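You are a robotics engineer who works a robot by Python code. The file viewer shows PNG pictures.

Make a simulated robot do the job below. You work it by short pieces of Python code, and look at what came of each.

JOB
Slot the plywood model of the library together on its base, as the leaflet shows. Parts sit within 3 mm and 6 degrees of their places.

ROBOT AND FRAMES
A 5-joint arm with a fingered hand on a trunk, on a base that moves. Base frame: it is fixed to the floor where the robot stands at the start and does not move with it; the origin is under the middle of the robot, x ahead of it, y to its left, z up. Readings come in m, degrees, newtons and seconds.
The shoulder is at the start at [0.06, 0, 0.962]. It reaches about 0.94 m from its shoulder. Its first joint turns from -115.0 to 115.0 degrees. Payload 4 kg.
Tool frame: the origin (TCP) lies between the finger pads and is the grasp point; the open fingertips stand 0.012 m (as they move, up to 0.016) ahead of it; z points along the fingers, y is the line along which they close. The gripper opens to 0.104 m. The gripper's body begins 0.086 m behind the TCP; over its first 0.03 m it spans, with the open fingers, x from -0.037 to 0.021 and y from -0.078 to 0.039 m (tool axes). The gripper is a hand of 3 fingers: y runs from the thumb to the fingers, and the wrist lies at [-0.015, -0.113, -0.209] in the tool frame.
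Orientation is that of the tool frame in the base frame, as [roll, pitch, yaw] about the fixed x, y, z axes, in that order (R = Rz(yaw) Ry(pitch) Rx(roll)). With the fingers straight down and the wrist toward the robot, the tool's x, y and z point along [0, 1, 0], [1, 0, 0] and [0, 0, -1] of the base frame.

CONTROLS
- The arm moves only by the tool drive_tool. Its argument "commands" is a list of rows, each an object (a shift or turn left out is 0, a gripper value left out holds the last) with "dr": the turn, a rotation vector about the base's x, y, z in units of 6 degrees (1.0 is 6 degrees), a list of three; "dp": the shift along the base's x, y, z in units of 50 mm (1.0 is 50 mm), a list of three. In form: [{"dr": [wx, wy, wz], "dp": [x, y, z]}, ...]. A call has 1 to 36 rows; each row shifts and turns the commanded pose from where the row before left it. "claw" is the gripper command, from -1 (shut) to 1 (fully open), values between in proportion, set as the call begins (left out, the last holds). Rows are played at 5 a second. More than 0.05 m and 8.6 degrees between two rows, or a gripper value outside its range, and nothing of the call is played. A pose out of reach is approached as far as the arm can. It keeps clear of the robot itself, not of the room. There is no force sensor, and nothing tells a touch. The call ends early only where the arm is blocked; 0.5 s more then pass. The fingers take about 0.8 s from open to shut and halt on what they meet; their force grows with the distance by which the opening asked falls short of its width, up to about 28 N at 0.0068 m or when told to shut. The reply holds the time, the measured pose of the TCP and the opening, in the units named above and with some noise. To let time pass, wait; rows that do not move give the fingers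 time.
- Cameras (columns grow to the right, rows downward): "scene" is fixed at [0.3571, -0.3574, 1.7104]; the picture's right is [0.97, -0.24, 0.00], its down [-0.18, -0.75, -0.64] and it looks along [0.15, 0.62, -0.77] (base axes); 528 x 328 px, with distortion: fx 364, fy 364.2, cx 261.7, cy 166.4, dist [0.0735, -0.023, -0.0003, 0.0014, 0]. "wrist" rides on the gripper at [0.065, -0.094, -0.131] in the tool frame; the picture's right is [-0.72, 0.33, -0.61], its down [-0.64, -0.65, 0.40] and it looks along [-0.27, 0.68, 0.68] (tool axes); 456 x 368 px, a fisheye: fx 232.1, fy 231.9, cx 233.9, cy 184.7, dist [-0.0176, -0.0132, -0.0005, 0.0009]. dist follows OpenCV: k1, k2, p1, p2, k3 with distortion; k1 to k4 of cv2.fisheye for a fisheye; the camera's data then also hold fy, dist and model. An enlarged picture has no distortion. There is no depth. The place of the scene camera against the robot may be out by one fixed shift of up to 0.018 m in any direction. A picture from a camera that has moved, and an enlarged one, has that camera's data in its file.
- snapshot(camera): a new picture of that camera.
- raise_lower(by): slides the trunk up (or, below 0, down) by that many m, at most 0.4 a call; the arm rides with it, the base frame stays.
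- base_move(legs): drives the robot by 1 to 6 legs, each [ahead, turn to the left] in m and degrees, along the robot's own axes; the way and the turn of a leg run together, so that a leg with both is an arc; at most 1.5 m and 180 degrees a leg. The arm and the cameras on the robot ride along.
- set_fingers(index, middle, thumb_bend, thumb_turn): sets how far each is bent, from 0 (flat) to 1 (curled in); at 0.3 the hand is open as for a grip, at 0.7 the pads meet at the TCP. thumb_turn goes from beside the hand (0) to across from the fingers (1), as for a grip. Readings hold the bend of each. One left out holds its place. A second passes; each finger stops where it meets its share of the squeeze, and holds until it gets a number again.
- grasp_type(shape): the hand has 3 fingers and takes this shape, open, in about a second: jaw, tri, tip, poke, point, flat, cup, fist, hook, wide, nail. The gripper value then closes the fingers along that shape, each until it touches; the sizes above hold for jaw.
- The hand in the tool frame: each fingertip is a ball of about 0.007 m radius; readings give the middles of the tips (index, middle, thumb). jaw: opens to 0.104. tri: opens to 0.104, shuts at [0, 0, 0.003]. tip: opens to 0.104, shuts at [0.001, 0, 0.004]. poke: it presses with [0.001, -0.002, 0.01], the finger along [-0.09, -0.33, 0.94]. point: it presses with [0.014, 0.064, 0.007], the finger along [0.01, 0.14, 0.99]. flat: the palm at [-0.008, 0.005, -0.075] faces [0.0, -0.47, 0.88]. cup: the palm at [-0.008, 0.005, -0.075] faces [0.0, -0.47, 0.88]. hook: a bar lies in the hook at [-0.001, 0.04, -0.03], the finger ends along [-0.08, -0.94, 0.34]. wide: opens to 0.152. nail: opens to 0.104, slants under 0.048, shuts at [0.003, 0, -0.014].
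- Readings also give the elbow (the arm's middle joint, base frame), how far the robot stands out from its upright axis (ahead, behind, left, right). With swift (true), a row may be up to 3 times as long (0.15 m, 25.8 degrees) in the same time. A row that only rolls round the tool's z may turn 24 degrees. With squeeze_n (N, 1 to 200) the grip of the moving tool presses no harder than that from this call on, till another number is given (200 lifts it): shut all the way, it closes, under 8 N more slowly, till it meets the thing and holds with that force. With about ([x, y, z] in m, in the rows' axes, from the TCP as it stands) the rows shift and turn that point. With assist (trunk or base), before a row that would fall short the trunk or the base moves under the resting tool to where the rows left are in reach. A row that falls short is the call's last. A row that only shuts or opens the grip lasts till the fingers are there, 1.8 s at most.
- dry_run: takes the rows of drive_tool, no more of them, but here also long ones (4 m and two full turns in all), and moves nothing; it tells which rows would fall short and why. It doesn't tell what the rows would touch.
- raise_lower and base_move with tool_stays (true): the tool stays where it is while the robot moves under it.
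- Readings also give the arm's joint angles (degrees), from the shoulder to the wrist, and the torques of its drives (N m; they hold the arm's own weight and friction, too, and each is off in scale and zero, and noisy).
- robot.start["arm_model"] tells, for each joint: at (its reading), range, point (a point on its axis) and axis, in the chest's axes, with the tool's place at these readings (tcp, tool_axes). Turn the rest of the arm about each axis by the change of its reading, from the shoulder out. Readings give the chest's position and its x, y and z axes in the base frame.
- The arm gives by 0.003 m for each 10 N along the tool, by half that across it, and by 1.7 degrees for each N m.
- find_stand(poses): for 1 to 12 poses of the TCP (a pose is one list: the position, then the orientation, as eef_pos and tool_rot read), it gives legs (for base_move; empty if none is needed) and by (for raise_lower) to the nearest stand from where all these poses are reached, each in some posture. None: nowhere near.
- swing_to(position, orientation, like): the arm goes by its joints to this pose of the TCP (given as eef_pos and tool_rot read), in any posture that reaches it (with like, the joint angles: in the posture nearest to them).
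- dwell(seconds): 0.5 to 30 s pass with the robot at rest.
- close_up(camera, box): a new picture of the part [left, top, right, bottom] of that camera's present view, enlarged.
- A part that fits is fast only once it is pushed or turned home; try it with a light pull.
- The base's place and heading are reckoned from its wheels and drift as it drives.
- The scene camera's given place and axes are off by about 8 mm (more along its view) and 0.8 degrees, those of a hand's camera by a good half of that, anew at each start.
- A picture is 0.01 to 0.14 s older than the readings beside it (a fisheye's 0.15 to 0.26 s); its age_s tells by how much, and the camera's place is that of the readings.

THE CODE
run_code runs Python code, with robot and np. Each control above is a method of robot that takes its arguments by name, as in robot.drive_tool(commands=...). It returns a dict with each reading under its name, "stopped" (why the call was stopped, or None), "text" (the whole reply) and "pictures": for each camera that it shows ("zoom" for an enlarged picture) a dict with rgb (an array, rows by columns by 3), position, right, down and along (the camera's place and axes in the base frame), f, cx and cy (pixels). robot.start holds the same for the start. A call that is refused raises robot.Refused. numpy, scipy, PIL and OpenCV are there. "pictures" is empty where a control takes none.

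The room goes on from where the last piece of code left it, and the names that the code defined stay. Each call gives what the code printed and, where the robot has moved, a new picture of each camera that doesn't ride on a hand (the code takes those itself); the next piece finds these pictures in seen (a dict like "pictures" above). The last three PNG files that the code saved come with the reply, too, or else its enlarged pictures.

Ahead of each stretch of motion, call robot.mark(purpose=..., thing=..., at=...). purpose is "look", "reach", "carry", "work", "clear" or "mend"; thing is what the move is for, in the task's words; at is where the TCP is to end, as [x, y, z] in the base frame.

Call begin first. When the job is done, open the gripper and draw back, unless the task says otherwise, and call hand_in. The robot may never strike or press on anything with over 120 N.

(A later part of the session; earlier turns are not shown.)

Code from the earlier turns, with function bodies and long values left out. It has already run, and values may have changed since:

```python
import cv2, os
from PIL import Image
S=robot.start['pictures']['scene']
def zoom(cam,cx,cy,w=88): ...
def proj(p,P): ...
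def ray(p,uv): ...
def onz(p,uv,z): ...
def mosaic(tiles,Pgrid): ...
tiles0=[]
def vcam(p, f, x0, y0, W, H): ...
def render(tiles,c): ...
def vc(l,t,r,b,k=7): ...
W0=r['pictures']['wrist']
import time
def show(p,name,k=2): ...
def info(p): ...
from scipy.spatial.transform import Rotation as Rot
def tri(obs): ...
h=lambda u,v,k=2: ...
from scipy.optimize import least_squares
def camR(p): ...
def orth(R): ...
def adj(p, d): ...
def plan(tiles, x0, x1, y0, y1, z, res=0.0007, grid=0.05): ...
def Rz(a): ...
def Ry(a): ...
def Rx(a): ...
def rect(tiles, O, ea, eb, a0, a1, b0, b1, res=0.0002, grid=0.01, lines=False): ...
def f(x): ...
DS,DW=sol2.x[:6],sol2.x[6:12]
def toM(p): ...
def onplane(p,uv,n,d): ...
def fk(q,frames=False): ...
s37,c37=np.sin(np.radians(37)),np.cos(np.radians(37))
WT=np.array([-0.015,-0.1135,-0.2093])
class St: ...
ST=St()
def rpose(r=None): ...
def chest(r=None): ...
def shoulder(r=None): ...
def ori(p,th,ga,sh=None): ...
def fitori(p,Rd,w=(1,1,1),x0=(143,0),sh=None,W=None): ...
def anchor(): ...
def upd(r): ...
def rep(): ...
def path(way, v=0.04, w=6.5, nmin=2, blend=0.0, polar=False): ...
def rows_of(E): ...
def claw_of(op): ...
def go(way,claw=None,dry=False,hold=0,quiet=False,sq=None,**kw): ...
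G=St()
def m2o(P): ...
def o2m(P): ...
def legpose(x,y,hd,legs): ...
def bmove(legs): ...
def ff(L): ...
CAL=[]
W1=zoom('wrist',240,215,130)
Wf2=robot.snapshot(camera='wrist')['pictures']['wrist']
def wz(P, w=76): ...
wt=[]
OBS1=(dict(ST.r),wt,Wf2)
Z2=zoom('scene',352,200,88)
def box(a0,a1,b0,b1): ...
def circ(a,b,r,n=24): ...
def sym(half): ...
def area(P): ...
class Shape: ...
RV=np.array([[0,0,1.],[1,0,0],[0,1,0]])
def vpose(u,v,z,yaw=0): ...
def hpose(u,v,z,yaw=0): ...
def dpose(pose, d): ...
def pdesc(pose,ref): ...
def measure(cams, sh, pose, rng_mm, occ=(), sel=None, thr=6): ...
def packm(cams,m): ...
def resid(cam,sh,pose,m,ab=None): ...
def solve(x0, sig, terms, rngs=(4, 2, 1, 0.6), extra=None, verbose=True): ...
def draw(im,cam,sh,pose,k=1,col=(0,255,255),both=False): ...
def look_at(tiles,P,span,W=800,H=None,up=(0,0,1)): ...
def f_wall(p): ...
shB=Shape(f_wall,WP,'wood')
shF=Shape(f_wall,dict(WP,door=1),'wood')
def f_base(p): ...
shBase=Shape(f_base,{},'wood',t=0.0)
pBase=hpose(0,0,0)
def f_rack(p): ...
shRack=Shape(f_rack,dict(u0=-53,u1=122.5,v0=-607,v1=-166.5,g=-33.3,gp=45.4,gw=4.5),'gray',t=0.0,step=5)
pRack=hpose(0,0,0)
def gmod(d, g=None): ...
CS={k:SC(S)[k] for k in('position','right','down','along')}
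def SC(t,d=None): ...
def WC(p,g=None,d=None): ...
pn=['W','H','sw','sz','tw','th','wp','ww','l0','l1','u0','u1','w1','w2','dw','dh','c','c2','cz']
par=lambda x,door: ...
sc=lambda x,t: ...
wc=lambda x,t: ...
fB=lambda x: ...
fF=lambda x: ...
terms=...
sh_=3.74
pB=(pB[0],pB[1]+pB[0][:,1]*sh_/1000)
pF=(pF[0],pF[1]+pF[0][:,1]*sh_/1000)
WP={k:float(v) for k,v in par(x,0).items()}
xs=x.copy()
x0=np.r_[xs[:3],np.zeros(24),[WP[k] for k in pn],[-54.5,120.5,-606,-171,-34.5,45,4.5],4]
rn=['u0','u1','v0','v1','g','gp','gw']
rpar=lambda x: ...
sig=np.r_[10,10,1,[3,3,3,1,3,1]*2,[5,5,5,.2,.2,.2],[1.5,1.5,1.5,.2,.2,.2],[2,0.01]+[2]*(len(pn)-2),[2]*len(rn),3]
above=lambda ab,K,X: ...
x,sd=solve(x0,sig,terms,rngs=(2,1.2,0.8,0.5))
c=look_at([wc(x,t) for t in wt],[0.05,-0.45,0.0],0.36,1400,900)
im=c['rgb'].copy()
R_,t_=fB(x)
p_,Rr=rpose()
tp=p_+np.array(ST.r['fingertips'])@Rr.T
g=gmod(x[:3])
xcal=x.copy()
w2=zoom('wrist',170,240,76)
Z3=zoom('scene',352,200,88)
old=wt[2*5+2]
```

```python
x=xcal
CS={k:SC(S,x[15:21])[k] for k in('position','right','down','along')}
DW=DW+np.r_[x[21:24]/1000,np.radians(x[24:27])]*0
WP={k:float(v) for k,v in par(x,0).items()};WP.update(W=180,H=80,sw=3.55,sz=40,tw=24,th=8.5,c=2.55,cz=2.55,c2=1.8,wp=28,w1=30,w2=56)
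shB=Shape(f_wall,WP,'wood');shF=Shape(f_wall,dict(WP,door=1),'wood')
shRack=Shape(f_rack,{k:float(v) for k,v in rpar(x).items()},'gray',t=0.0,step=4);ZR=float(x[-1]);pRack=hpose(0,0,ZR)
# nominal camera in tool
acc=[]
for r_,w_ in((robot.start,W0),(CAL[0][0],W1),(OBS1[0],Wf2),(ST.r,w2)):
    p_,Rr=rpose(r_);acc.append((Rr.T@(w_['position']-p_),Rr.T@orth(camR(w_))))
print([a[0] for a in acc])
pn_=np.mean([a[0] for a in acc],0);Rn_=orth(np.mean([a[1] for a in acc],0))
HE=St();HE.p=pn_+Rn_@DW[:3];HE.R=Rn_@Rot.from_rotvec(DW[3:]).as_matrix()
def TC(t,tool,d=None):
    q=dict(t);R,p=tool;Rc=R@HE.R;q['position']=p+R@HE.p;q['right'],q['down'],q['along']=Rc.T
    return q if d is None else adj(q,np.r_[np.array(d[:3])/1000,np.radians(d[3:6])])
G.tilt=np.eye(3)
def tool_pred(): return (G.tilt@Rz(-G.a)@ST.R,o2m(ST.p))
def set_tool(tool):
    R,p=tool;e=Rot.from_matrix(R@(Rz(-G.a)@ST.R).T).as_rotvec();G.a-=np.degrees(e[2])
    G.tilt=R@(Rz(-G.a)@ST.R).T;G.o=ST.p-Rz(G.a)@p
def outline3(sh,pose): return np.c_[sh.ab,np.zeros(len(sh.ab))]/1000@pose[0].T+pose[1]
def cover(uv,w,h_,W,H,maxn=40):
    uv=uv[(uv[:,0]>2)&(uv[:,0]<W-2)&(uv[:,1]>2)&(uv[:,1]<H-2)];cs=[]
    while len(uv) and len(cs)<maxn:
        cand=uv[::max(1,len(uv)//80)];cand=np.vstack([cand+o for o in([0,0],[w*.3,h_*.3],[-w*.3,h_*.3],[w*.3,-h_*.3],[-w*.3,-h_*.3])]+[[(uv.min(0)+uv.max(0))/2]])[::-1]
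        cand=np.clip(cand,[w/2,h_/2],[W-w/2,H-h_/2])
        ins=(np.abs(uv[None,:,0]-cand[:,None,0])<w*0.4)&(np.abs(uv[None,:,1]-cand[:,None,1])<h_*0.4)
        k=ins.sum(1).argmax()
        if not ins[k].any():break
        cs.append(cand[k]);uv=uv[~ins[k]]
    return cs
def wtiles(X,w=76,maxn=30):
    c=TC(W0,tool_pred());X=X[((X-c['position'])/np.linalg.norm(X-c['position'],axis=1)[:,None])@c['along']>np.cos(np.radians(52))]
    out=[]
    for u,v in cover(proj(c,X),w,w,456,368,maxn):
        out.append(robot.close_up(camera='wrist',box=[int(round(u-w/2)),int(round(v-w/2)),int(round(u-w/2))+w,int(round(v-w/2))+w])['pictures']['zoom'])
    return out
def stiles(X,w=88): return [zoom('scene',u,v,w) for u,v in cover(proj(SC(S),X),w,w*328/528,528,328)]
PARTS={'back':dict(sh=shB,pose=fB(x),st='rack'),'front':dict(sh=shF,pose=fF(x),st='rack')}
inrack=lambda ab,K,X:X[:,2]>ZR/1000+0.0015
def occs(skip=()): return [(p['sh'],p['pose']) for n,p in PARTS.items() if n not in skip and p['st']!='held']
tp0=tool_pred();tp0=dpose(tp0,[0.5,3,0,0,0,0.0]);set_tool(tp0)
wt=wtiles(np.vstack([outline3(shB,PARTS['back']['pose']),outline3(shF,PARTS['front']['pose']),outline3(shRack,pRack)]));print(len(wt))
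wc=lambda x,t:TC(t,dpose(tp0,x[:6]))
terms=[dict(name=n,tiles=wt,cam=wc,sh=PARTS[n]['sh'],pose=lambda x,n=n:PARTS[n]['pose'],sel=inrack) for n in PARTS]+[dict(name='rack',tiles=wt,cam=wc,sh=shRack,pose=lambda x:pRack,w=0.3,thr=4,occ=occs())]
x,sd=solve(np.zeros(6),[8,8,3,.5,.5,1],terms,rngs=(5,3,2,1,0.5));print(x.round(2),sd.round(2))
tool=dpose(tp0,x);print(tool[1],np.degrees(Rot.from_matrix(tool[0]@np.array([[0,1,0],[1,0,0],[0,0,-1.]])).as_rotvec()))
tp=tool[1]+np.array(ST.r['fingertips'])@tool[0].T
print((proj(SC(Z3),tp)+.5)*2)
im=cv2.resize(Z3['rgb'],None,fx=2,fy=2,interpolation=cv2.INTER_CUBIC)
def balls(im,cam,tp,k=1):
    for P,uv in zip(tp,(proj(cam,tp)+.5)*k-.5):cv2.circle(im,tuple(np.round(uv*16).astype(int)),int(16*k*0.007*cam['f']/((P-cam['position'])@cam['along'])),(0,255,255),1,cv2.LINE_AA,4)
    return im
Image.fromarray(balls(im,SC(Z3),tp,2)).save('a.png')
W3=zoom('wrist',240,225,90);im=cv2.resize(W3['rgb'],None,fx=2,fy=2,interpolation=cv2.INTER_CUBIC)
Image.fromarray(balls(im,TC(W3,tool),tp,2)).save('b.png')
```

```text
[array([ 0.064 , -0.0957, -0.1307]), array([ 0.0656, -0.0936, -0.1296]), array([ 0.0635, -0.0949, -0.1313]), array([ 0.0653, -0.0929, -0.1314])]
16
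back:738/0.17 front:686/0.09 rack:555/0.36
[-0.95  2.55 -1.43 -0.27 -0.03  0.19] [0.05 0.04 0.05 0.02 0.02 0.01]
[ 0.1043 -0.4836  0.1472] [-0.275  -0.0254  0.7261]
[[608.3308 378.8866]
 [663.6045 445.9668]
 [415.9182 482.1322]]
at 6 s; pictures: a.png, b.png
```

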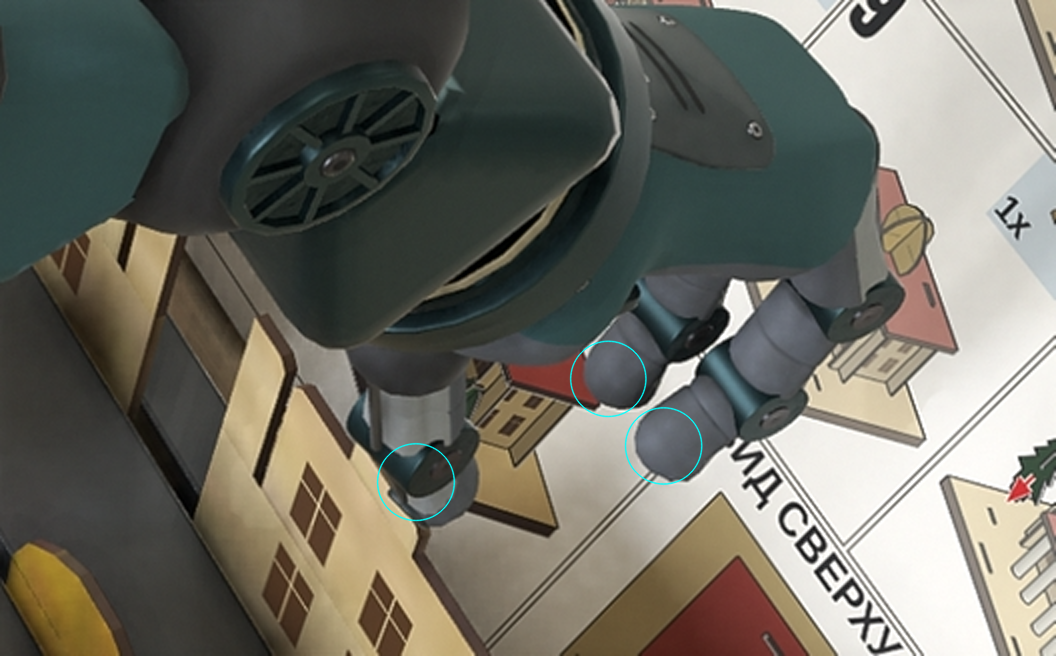

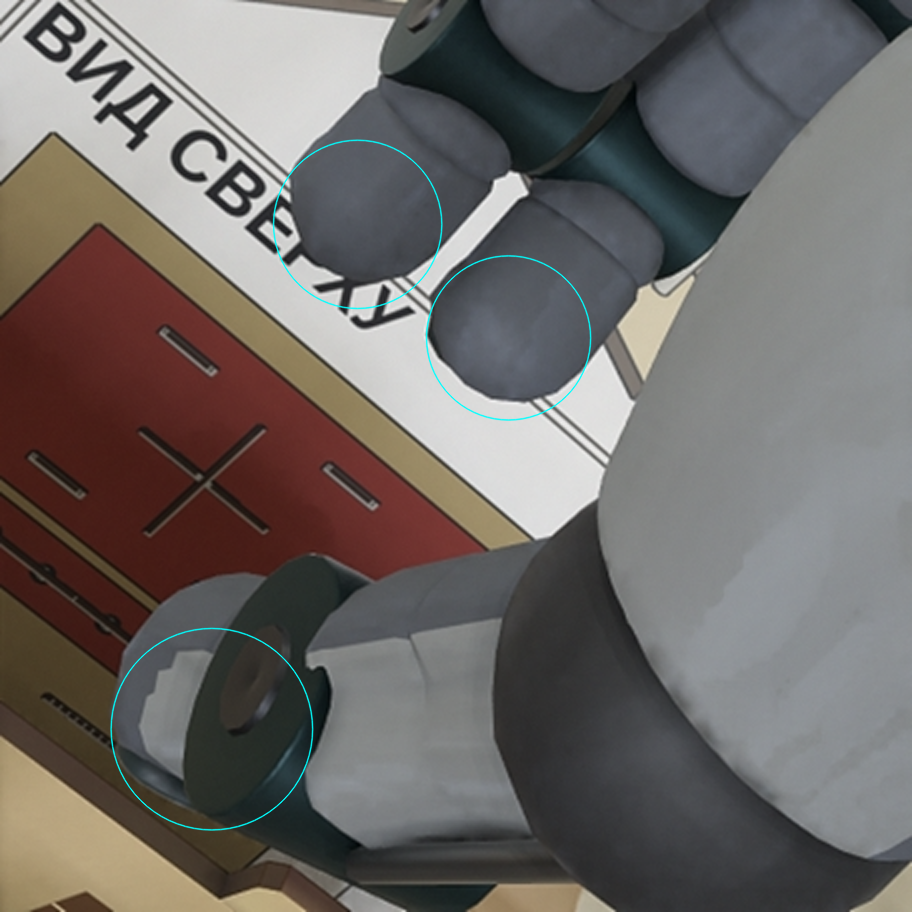

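```python
oS=np.array([h(618,372),h(671,443),h(433,485)]);oW=np.array([h(368,203),h(510,320),h(222,682)])
ft=np.array([[0.0062,0.0225,0.0037],[-0.0107,0.0228,0.0035],[0.0004,-0.0231,0.0024]])
def f(d):
    tp=tool[1]+(ft+d/1000)@tool[0].T;w_=np.array([1,1,.3])[:,None]
    return np.r_[((proj(SC(Z3),tp)-oS)*w_/1.5).ravel(),((proj(TC(W3,tool),tp)-oW)*w_/4).ravel(),d/3]
d=least_squares(f,np.zeros(3)).x;print(d)
HE.p=HE.p-d/1000;tool=(tool[0],tool[1]+tool[0]@d/1000);set_tool(tool);print(tool_pred()[1],HE.p)
RD=np.array([[0,1,0],[1,0,0],[0,0,-1.]])
def plan_tool(pM,RM_,w=(1,1,1)):
    p=m2o(pM);Rd=Rz(G.a)@G.tilt.T@RM_
    W=np.diag(w)@Rz(-G.a)
    a=Rz(-G.a)@Rd@[0,s37,c37]
    th,ga,e=fitori(p,Rd,W=W,x0=(ST.th,ST.ga));return (p,th,ga),Rz(-G.a)@e
for v in(-0.4948,-0.492,-0.490):print(v,plan_tool([0.102,v,0.068],RD))
gp=np.array([0.102,-0.4915,0.068])
w1,e=plan_tool(gp+[0,0,0.04],RD,(1,1,3));w2_,e=plan_tool(gp,RD,(1,1,3))
robot.mark(purpose='reach',thing='back wall',at=[float(a) for a in w2_[0]])
go([w1,w2_],v=0.025,blend=0.01,hold=2)
def locate(names=None,rngs=(3,1.5,0.8,0.5),sig=(4,4,3,.5,.5,.7),tiles=None,rack=True,base=False,apply=True,extra_occ=()):
    tp0=tool_pred();names=[n for n in PARTS if PARTS[n]['st']!='held'] if names is None else names
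    X=[outline3(PARTS[n]['sh'],PARTS[n]['pose']) for n in names]+([outline3(shRack,pRack)] if rack else [])+([outline3(shBase,pBase)[shBase.K==1]] if base else [])
    wt=tiles or wtiles(np.vstack(X));wc=lambda x,t:TC(t,dpose(tp0,x[:6]))
    terms=[dict(name=n,tiles=wt,cam=wc,sh=PARTS[n]['sh'],pose=lambda x,n=n:PARTS[n]['pose'],sel=inrack if PARTS[n]['st']=='rack' else None,occ=occs([n])+list(extra_occ)) for n in names]
    if rack:terms.append(dict(name='rack',tiles=wt,cam=wc,sh=shRack,pose=lambda x:pRack,w=0.3,thr=4,occ=occs()+list(extra_occ)))
    if base:terms.append(dict(name='base',tiles=wt,cam=wc,sh=shBase,pose=lambda x:pBase,occ=occs()+list(extra_occ)))
    x,sd=solve(np.zeros(6),sig,terms,rngs=rngs);tool=dpose(tp0,x)
    print('tool moved vs prediction',x.round(2),'sd',sd.round(2),'\n tool in M',(tool[1]*1000).round(2),'rot',np.degrees(Rot.from_matrix(tool[0]@RD.T).as_rotvec()).round(2))
    if apply:set_tool(tool)
    ST.wt=wt;return tool
tool=locate()
c=look_at([TC(t,tool) for t in ST.wt],tool[1]-[0,0,0.02],0.2,1000,700);im=c['rgb'].copy();draw(im,c,shB,PARTS['back']['pose']);Image.fromarray(im).save('a.png')
st_=stiles(outline3(shB,PARTS['back']['pose']));c=look_at([SC(t) for t in st_],tool[1]-[0,0,0.02],0.2,800,800);Image.fromarray(c['rgb']).save('b.png')
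```

```text
[ 0.4365  2.1306 -0.0924]
[ 0.1064 -0.4831  0.1473] [ 0.063  -0.0966 -0.1289]
-0.4948 ((array([ 0.6608, -0.001 ,  0.9408]), np.float64(143.0285674151705), np.float64(-0.13832327053516627)), array([-0.3581,  0.0023, -0.2513]))
-0.492 ((array([0.6604, 0.0018, 0.9408]), np.float64(143.02726790163388), np.float64(0.06759069263724736)), array([-0.2342,  0.0005, -0.1644]))
-0.49 ((array([0.6601, 0.0038, 0.9408]), np.float64(143.02667239365945), np.float64(0.2146583595404874)), array([-0.1458, -0.0002, -0.1023]))
t 7.8 p [0.6606 0.0033 0.9394] dp(mm) [ 0.28  1.02 -1.41] dR [-0.08  0.06  0.27] open 0.0292 J [-89.2, 21.3, 93.6, 28.1, -0.4] tq [0.15, -18.22, -8.27, -0.52, -0.1] chest [0.051, -0.0412, 0.9617]
back:565/0.20 front:392/0.13 rack:320/0.81
tool moved vs prediction [ 1.27  0.2  -0.69 -0.13  0.04  0.17] sd [0.02 0.01 0.03 0.01 0.02 0.01] 
 tool in M [ 103.27 -491.3    67.31] rot [-0.43  0.04  0.14]
at 8 s; pictures: scene, a.png, b.png
```

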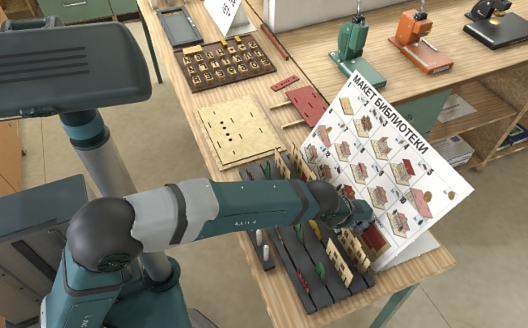

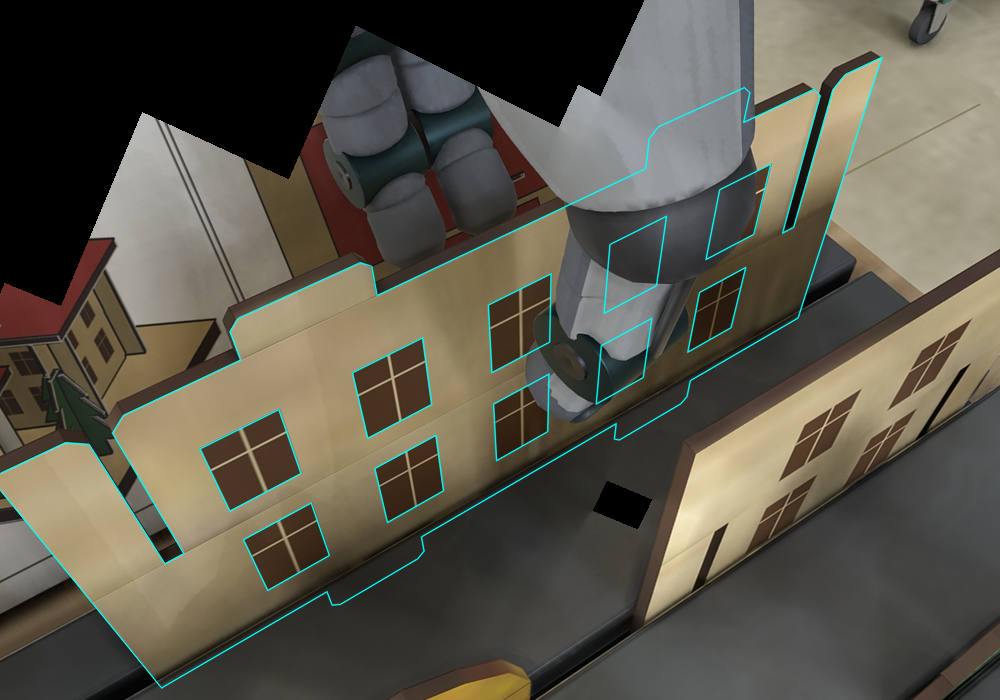

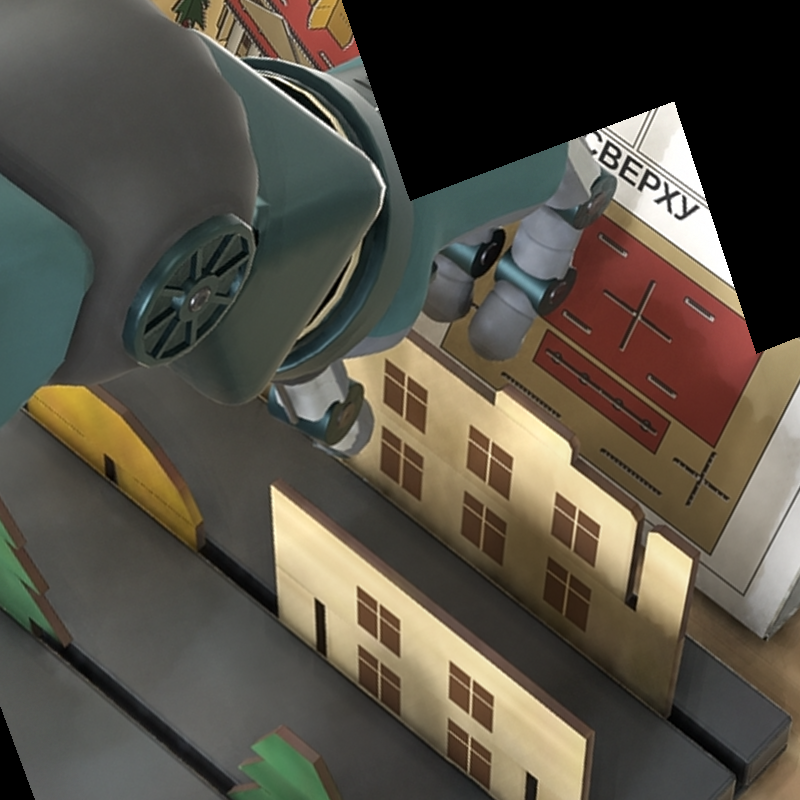

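```python
def still(n=2,claw=None,sq=None):
    a={} if claw is None else {'claw':claw}
    if sq:a['squeeze_n']=sq
    r=upd(robot.drive_tool(commands=[{'dp':[0,0,0]}]*n,**a));return r
def wait(s=0.5): return upd(robot.dwell(seconds=s))
def rel(tool,pose): return (tool[0].T@pose[0],tool[0].T@(pose[1]-tool[1]))
def comp(tool,g): return (tool[0]@g[0],tool[1]+tool[0]@g[1])
still(1,claw=-1);wait();rep();print(ST.r['bend'],ST.r['fingertips'])
def track(name,refs=None,rack=False,base=True,rngs=(2,1,0.5),sigp=(2,2,2,3,3,2),sigt=(3,3,3,.4,.4,.6),scene=True,sel=None,guess=None,pic=None,span=0.2,focus=None,apply=True):
    # joint fit of the tool (wrist camera) and the held part, against the fixed things
    P=PARTS[name];tp0=tool_pred();p0=guess or (comp(tp0,P['grip']) if P['st']=='held' else P['pose'])
    refs=[n for n in PARTS if PARTS[n]['st']=='placed'] if refs is None else refs
    Xp=outline3(P['sh'],p0)
    X=[Xp]+[outline3(PARTS[n]['sh'],PARTS[n]['pose']) for n in refs]+([outline3(shRack,pRack)] if rack else [])+([outline3(shBase,pBase)[shBase.K==1]] if base else [])
    wt=wtiles(np.vstack(X));stl=stiles(Xp) if scene else []
    held=P['st']=='held';g0=rel(tp0,p0)
    tl=lambda x:dpose(tp0,x[:6]);wc=lambda x,t:TC(t,tl(x))
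    piv=tp0[1]
    def pp(x):
        b=comp(tl(x),g0) if held else p0
        Rr=Rot.from_rotvec(np.radians(x[9:12])).as_matrix();c_=tl(x)[1] if held else p0[1]
        return (Rr@b[0],c_+Rr@(b[1]-c_)+x[6:9]/1000)
    oc=lambda n:(lambda x:occs([n,name])+[(P['sh'],pp(x))])
    mk=lambda terms_only_tool:None
    terms=[dict(name='w',tiles=wt,cam=wc,sh=P['sh'],pose=pp,sel=sel,occ=occs([name]))]
    if stl:terms.append(dict(name='s',tiles=stl,cam=lambda x,t:SC(t),sh=P['sh'],pose=pp,sel=sel,occ=occs([name])))
    terms+=[dict(name=n,tiles=wt,cam=wc,sh=PARTS[n]['sh'],pose=lambda x,n=n:PARTS[n]['pose'],sel=inrack if PARTS[n]['st']=='rack' else None,occ=oc(n)) for n in refs if n!=name]
    if rack:terms.append(dict(name='rack',tiles=wt,cam=wc,sh=shRack,pose=lambda x:pRack,w=0.15,thr=4,occ=oc('')))
    if base:terms.append(dict(name='base',tiles=wt,cam=wc,sh=shBase,pose=lambda x:pBase,sel=lambda ab,K,X:K==1,occ=oc('')))
    x,sd=solve(np.zeros(12),np.r_[sigt,sigp],terms,rngs=rngs)
    tool,pose=tl(x),pp(x)
    print('tool vs pred',x[:6].round(2),' part vs pred',x[6:].round(2),'sd',sd[6:].round(2))
    print('tool M',(tool[1]*1000).round(2),'rot',np.degrees(Rot.from_matrix(tool[0]@RD.T).as_rotvec()).round(2),'| part',pdesc(pose,P.get('goal',(RV,np.zeros(3)))),'(from goal)' if 'goal' in P else '')
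    if apply:set_tool(tool);P['pose']=pose;P['grip']=rel(tool,pose)
    ST.last=dict(tool=tool,pose=pose,wt=wt,st=stl,terms=terms,x=x,cmd=(ST.p.copy(),ST.R.copy()),r=dict(ST.r))
    if pic:
        fc=pose[1] if focus is None else np.asarray(focus);ims=[]
        for tls in ([TC(t,tool) for t in wt],[SC(t) for t in stl]):
            if not tls:continue
            c=look_at(tls,fc,span,800,700);im=c['rgb'].copy()
            if pic!='raw':
                draw(im,c,P['sh'],pose)
                if base:draw(im,c,shBase,pBase,col=(255,0,255))
                for n in refs:
                    if n!=name:draw(im,c,PARTS[n]['sh'],PARTS[n]['pose'],col=(255,0,255))
            ims.append(im)
        Image.fromarray(np.hstack(ims)).save('t.png')
    return pose
pose=track('back',refs=['front'],rack=True,base=False,rngs=(4,2,1,0.5),sel=inrack,pic=True,focus=[0.1,-0.49,0.04])
print(PARTS['back']['grip'])
```

```text
t 10.0 p [0.6607 0.0031 0.9397] dp(mm) [ 0.38  0.82 -1.11] dR [-0.08  0.06  0.27] open 0.0 J [-89.2, 21.3, 93.6, 28.1, -0.4] tq [0.22, -17.48, -8.35, -0.6, -0.06] chest [0.051, -0.0412, 0.9617]
[0.7, 0.7, 0.7, 1.0] [[0.0068, 0.0057, 0.0041], [-0.0116, 0.0069, 0.0037], [0.0007, -0.005, 0.0024]]
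w:661/0.25 s:433/0.09 front:611/0.13 rack:345/0.80
tool vs pred [-0.15 -0.02  0.02 -0.05 -0.    0.02]  part vs pred [-0.26  0.59  0.65  0.51  1.98 -0.06] sd [0.07 0.06 0.11 0.03 0.04 0.02]
tool M [ 103.12 -491.32   67.33] rot [-0.48  0.04  0.16] | part [ 100.05 -494.17    0.86    0.43    4.58   -0.03] 
(array([[ 0.9999, -0.0161, -0.0023],
       [ 0.0036,  0.0792,  0.9968],
       [-0.0158, -0.9967,  0.0793]]), array([-0.0023, -0.003 ,  0.0665]))
at 10 s; pictures: scene, t.png
```

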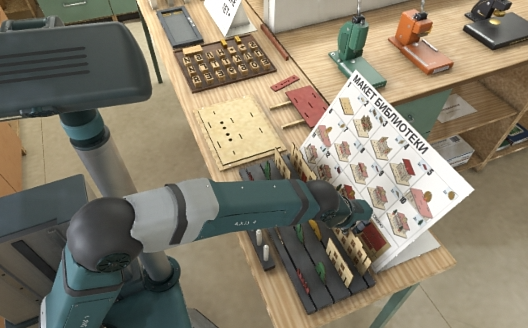

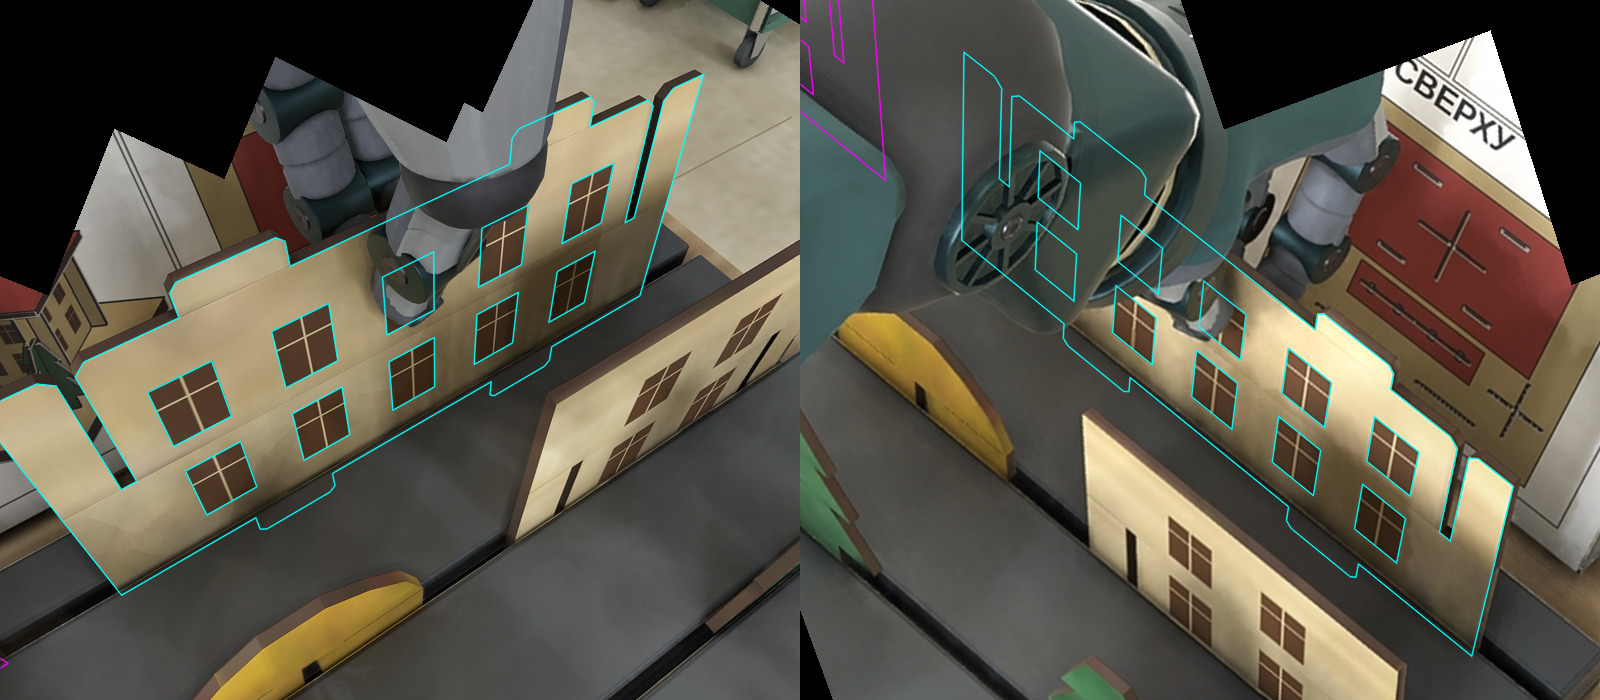

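```python
PARTS['back']['st']='held';PARTS['back']['goal']=vpose(70,0,0);PARTS['front']['goal']=vpose(0,0,0)
tl_=tool_pred()
w1,e=plan_tool(tl_[1]+[0.001,0,0.02],tl_[0]);w2_,e=plan_tool(tl_[1]+[-0.03,0,0.118],Ry(-5)@tl_[0])
w15,e=plan_tool(tl_[1]+[-0.002,0,0.085],Ry(-3)@tl_[0])
print(w1,w15,w2_)
robot.mark(purpose='carry',thing='back wall',at=[float(a) for a in m2o([0.07,0,0.067])])
go([w1,w15,w2_],v=0.022,blend=0.012,hold=2)
print(ST.r['bend'],ST.r['fingertips'])
pose=track('back',refs=['front'],rack=True,base=False,rngs=(5,3,1.5,0.8,0.5),sigp=(2,2,2,3,5,2),pic=True)
print(PARTS['back']['grip'])
```

```text
(array([0.6613, 0.0024, 0.9608]), np.float64(143.02789238590077), np.float64(-0.04224201530744828)) (array([0.6583, 0.002 , 1.0258]), np.float64(140.02799578879163), np.float64(-0.027370593721396108)) (array([ 0.6306, -0.0021,  1.0588]), np.float64(138.02807000283818), np.float64(-0.013663152557629272))
t 12.2 p [ 0.6283 -0.0005  1.0569] dp(mm) [-2.33  1.59 -1.91] dR [-0.23  0.24 -0.01] open 0.0 J [-89.2, 9.2, 92.4, 36.6, -0.2] tq [0.23, -14.31, -9.17, -0.68, -0.13] chest [0.051, -0.0412, 0.9617]
[0.7, 0.7, 0.7, 1.0] [[0.0068, 0.0057, 0.0041], [-0.0116, 0.0069, 0.0037], [0.0007, -0.005, 0.0024]]
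w:807/0.28 s:575/0.11 front:668/0.10 rack:704/0.53
tool vs pred [-1.89  0.2  -1.26  0.3   0.14 -0.09]  part vs pred [-0.03  0.21 -0.08  0.94  0.25  0.16] sd [0.03 0.01 0.03 0.02 0.02 0.02]
tool M [  71.23 -491.12  184.07] rot [-0.16 -4.82  0.06] | part [   3.48 -492.28  117.44    1.7    -0.02    0.08] (from goal)
(array([[ 0.9995, -0.0325,  0.0005],
       [ 0.0022,  0.0837,  0.9965],
       [-0.0324, -0.996 ,  0.0837]]), array([-0.001 , -0.0034,  0.0666]))
at 12 s; pictures: scene, t.png
```

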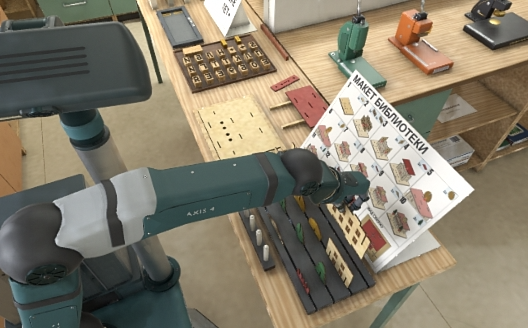

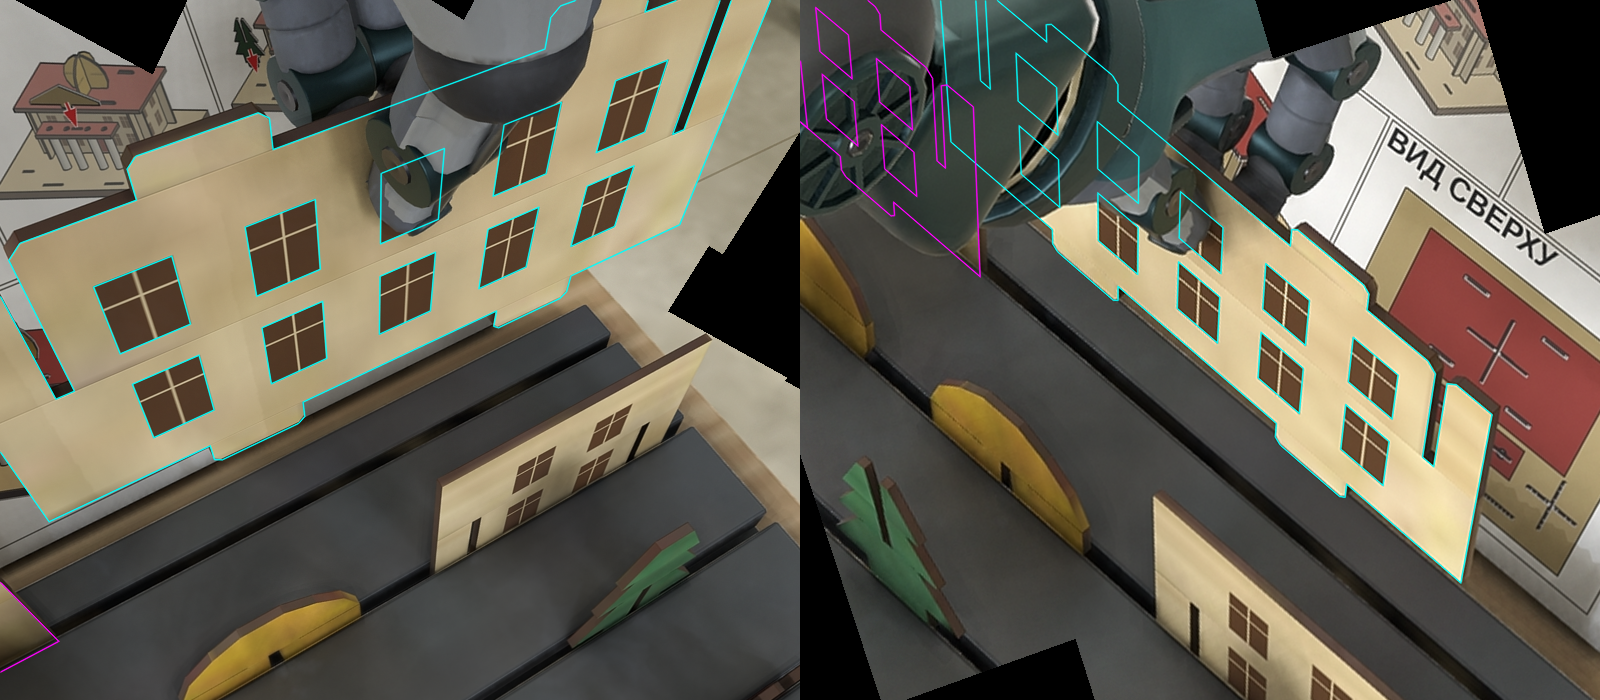

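```python
def refine_shape(name,names,sel=None,last=None,sg=1.0,rngs=(1,0.6,0.5)):
    L_=last or ST.last;P=PARTS[name];sh=P['sh'];p0=dict(sh.par)
    pr=lambda x:dict(p0,**{k:float(v) for k,v in zip(names,x[6:])});pp=lambda x:dpose(L_['pose'],x[:6])
    terms=[dict(name='w',tiles=L_['wt'],cam=lambda x,t:TC(t,L_['tool']),sh=sh,pose=pp,par=pr,sel=sel,occ=occs([name]))]
    if L_['st']:terms.append(dict(name='s',tiles=L_['st'],cam=lambda x,t:SC(t),sh=sh,pose=pp,par=pr,sel=sel,occ=occs([name])))
    x,sd=solve(np.r_[np.zeros(6),[p0[k] for k in names]],np.r_[[1]*6,[sg]*len(names)],terms,rngs=rngs)
    print(x[:6].round(2),{k:round(float(v),2) for k,v in zip(names,x[6:])},sd[6:].round(2));return pp(x)
pose=refine_shape('back',['bt','c2','tw','th','l0','l1','u0','u1','sz','ww','H'])
R_,t_=pose
Image.fromarray(rect([TC(t,ST.last['tool']) for t in ST.last['wt']],t_-R_[:,2]*0.0015,-R_[:,0],R_[:,1],-0.095,0.06,-0.015,0.02,res=0.0001,grid=0.005)).save('b.png')
def tool_for(name,pose=None,grip=None):
    P=PARTS[name];pose=pose or P['goal'];g=grip or P['grip'];R=pose[0]@g[0].T
    return (R,pose[1]-R@g[1])
def robotM():
    c,hd=chest();cm=o2m(c);return cm[0],cm[1],hd-G.a
def stand_err(tool,x,y,hd):
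    # azimuth mismatch (deg), reach of the wrist, joint 1, for a robot pose in M
    R=G.tilt.T@tool[0];a=R@[0,s37,c37];w=tool[1]+R@WT;sh=np.array([x,y])+0.06*np.array([np.cos(np.radians(hd)),np.sin(np.radians(hd))])
    e=w[:2]-sh;az=np.degrees(np.arctan2(e[1],e[0]));aa=np.degrees(np.arctan2(a[1],a[0]))
    return (aa-az+90)%180-90,np.hypot(*e),-((az-hd+180)%360-180)
def straight_to(tool,turn=0.0):
    x,y,hd=robotM();L0=-(tool[1][1]-y)
    L=least_squares(lambda L:[stand_err(tool,*legpose(x,y,hd,[(L[0],turn)]))[0]],[L0]).x[0]
    e=legpose(x,y,hd,[(L,turn)]);print('from',np.round([x,y,hd],3),'leg',round(L,4),turn,'to',np.round(e,3),'err,reach,J1',np.round(stand_err(tool,*e),3));return [(L,turn)]
legs=straight_to(tool_for('back'))
```

```text
w:807/0.16 s:576/0.09
[-0.01 -0.    0.15 -0.    0.02 -0.01] {'bt': 7.93, 'c2': 1.75, 'tw': 24.07, 'th': 8.48, 'l0': 13.12, 'l1': 34.39, 'u0': 44.86, 'u1': 64.77, 'sz': 39.71, 'ww': 14.0, 'H': 79.83} [0.08 0.13 0.08 0.04 0.06 0.07 0.08 0.09 0.15 0.03 0.09]
from [ -0.508  -0.445 -89.109] leg -0.514 0.0 to [ -0.516   0.069 -89.109] err,reach,J1 [  0.      0.452 -87.177]
at 12 s; pictures: b.png
```

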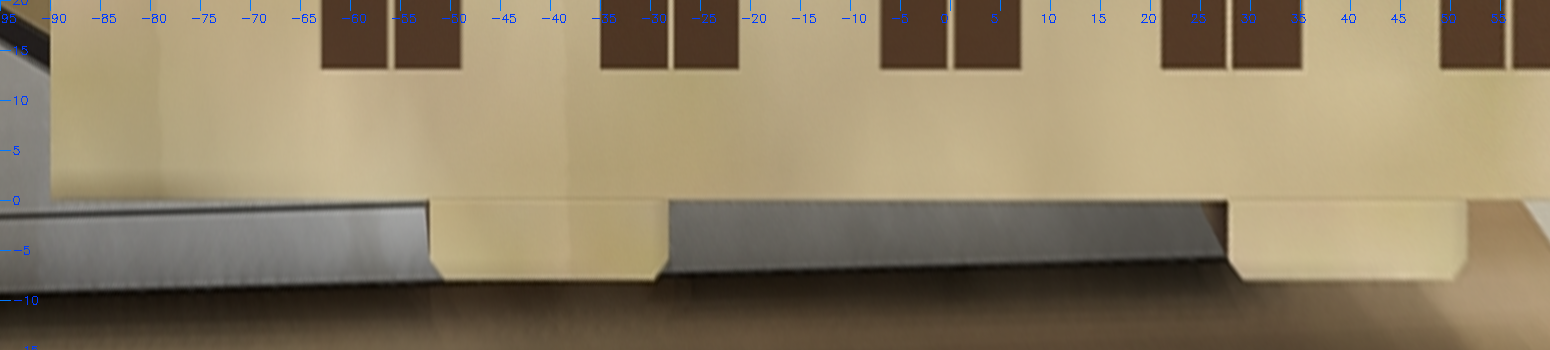

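```python
shF.par.update({k:v for k,v in shB.par.items() if k!='door'});shF.par['dh']=40.9;shF.build()
PARTS['back']['pose']=pose;PARTS['back']['grip']=rel(ST.last['tool'],pose)
def drive(legs):
    r=upd(robot.base_move(legs=[[float(a),float(b)] for a,b in legs]));stp=r.get('stopped');wait()
    return stp
def rebase(c0,h0):
    c1,h1=chest();Rr=Rz(h1-h0);ST.p=c1+Rr@(ST.p-c0);ST.R=Rr@ST.R;ST.sh=shoulder()
def bmove(legs):
    c0,h0=chest();z0=ST.p[2];ex=legpose(*robotM(),legs)
    stp=drive(legs);rebase(c0,h0);ST.p[2]=z0
    print('base planned',np.round(ex,4),'reckoned',np.round(robotM(),4));rep();return stp
bmove(legs)
def coarse(names=(),rack=False,base=True,rngs=(12,8,5,3,1.5,0.8)):
    held=[(p['sh'],comp(tool_pred(),p['grip'])) for p in PARTS.values() if p['st']=='held']
    return locate(list(names),rngs=rngs,sig=(10,10,1,.15,.15,1),rack=rack,base=base,extra_occ=held)
tool=coarse()
pose=track('back',refs=[],pic=True,span=0.3,focus=[0.04,0,0.04])
```

```text
base planned [ -0.5159   0.0694 -89.1086] reckoned [ -0.5153   0.066  -89.3526]
t 15.8 p [0.5476 0.5015 1.0578] dp(mm) [-0.8   2.15 -1.01] dR [-0.05  0.37  0.24] open 0.0 J [-89.2, 9.3, 92.3, 36.7, -0.1] tq [-0.08, -14.62, -8.88, -0.71, -0.13] chest [-0.0314, 0.4627, 0.9618]
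base:596/0.12
tool moved vs prediction [-1.25  4.65  0.42 -0.01  0.02  0.07] sd [0.19 0.17 0.07 0.05 0.05 0.01] 
 tool in M [ 62.36  21.61 184.49] rot [-0.18 -4.8  -0.11]
w:797/0.27 s:644/0.19 base:357/0.25
tool vs pred [-0.31  0.39  0.13 -0.13 -0.09 -0.05]  part vs pred [ 0.04 -0.02 -0.04  0.02  0.02  0.02] sd [0.03 0.01 0.03 0.02 0.02 0.02]
tool M [ 62.06  21.99 184.62] rot [-0.3  -4.89 -0.16] | part [ -5.61  20.66 118.1    1.58  -0.05  -0.13] (from goal)
at 16 s; pictures: scene, t.png
```

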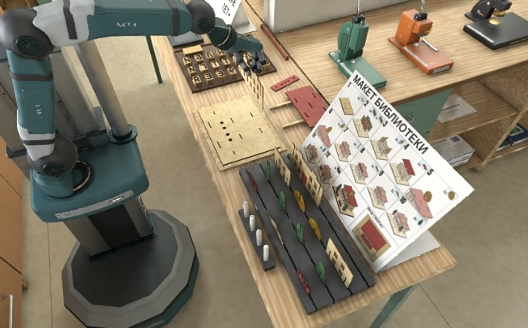

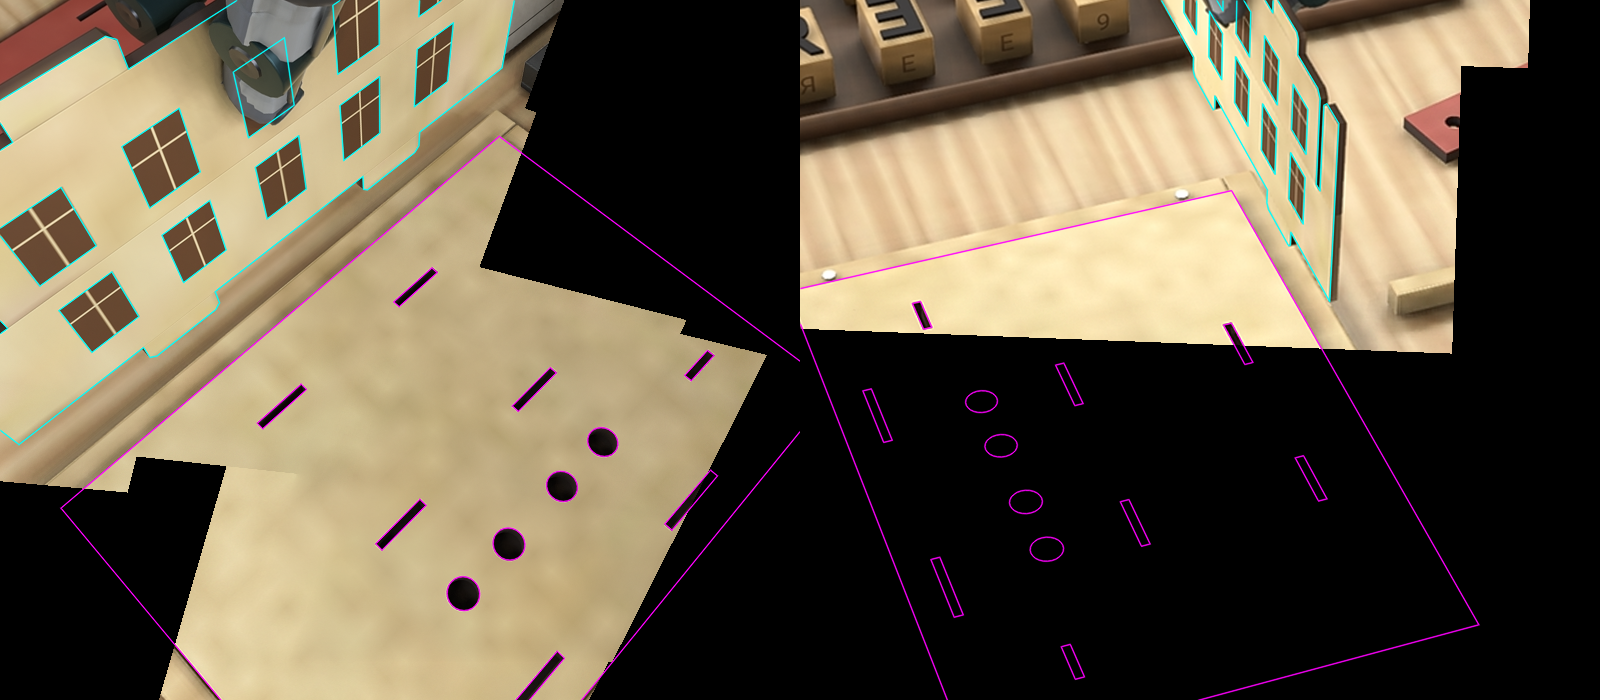

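```python
HIST=[dict(ST.last,name='back',base=True)]
def part_way(name,off,rot=(0,0,0),w=(1,3,3),ref=None,verbose=True,pose=None):
    P=PARTS[name];pose=pose or dpose(P['goal'],np.r_[off,rot]);ref=np.array(P.get('ref',(0,0,0)) if ref is None else ref)/1000
    R,p=tool_for(name,pose);target=pose[1]+pose[0]@ref;g=P['grip']
    for _ in range(3):
        way,e=plan_tool(p,R,w);Ra=G.tilt@Rz(-G.a)@ori(*way)[0]
        p=target-Ra@(g[1]+g[0]@ref)
    way=(m2o(p),way[1],way[2])
    if verbose:print('plan: off',off,'orientation left over',e.round(2),'th,ga',round(way[1],2),round(way[2],2))
    return way
PARTS['back']['ref']=PARTS['front']['ref']=(0,-8,0)
go([part_way('back',[0,0,45]),part_way('back',[0,0,12])],v=0.025,blend=0.012,hold=2)
def feet(name,pts,pose=None):
    P=PARTS[name];pose=pose or P['pose'];X=np.array(pts)/1000
    d=(X@pose[0].T+pose[1]-(X@P['goal'][0].T+P['goal'][1]))*1000
    print('  offsets from goal at',pts,':',d.round(2).tolist());return d
pose=track('back',refs=[],pic=True,span=0.16,focus=[0.07,0,0.01]);HIST.append(dict(ST.last,name='back',base=True))
feet('back',[(40,-8,0),(-40,-8,0)])
```

```text
plan: off [0, 0, 45] orientation left over [-0.19  0.   -0.02] th,ga 138.04 -2.66
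plan: off [0, 0, 12] orientation left over [-0.19  0.   -0.02] th,ga 138.04 -2.66
t 17.5 p [0.5548 0.4837 0.9499] dp(mm) [-1.93  1.92 -2.74] dR [-0.09  0.42  0.21] open 0.0 J [-87.5, 14.4, 103.1, 20.9, -2.7] tq [-0.37, -16.28, -8.3, -0.72, -0.09] chest [-0.0314, 0.4626, 0.9618]
w:705/0.27 s:584/0.46 base:209/0.56
tool vs pred [-0.47 -1.62  0.59  0.16 -0.32  0.09]  part vs pred [-0.32  0.31  0.1   0.47 -0.22 -0.44] sd [0.03 0.01 0.04 0.02 0.02 0.02]
tool M [67.25  1.78 79.04] rot [-1.9  -5.16  0.11] | part [-0.19 -0.58 12.68  0.44 -0.54 -0.37] (from goal)
  offsets from goal at [(40, -8, 0), (-40, -8, 0)] : [[0.14, -0.52, 12.99], [-0.37, -0.51, 12.38]]
at 18 s; pictures: scene, t.png
```

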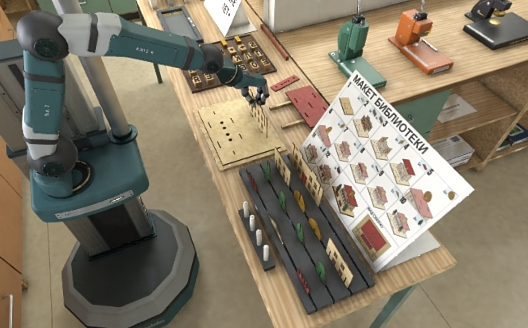

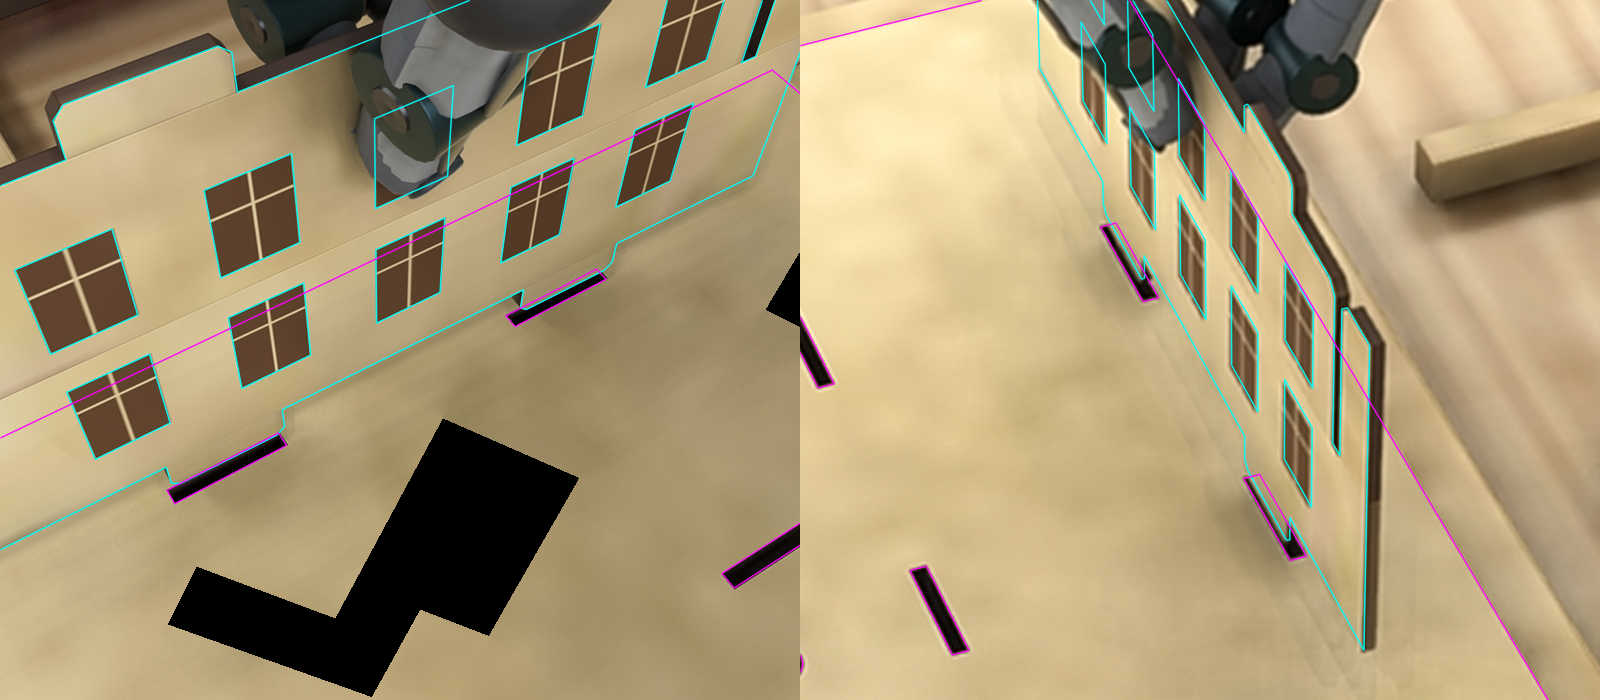

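```python
HIST.pop();wait();rep()
pose=track('back',refs=[],pic=True,span=0.16,focus=[0.07,0,0.01]);HIST.append(dict(ST.last,name='back',base=True))
feet('back',[(40,-8,0),(-40,-8,0)])
```

```text
t 18.0 p [0.5547 0.4838 0.9502] dp(mm) [-2.03  2.02 -2.44] dR [-0.09  0.42  0.21] open 0.0 J [-87.5, 14.4, 103.1, 20.9, -2.6] tq [-0.01, -15.8, -8.56, -0.7, -0.1] chest [-0.0314, 0.4626, 0.9618]
w:704/0.21 s:575/0.13 base:212/0.34
tool vs pred [ 0.11  0.63 -0.52  0.07  0.46  0.04]  part vs pred [ 0.09 -0.04 -0.1  -0.01 -0.   -0.  ] sd [0.03 0.01 0.04 0.02 0.02 0.02]
tool M [67.36  2.42 78.52] rot [-1.83 -4.7   0.16] | part [-0.53  0.09 12.05  0.5  -0.07 -0.33] (from goal)
  offsets from goal at [(40, -8, 0), (-40, -8, 0)] : [[-0.29, 0.15, 12.39], [-0.74, 0.16, 11.7]]
at 18 s; pictures: scene, t.png
```

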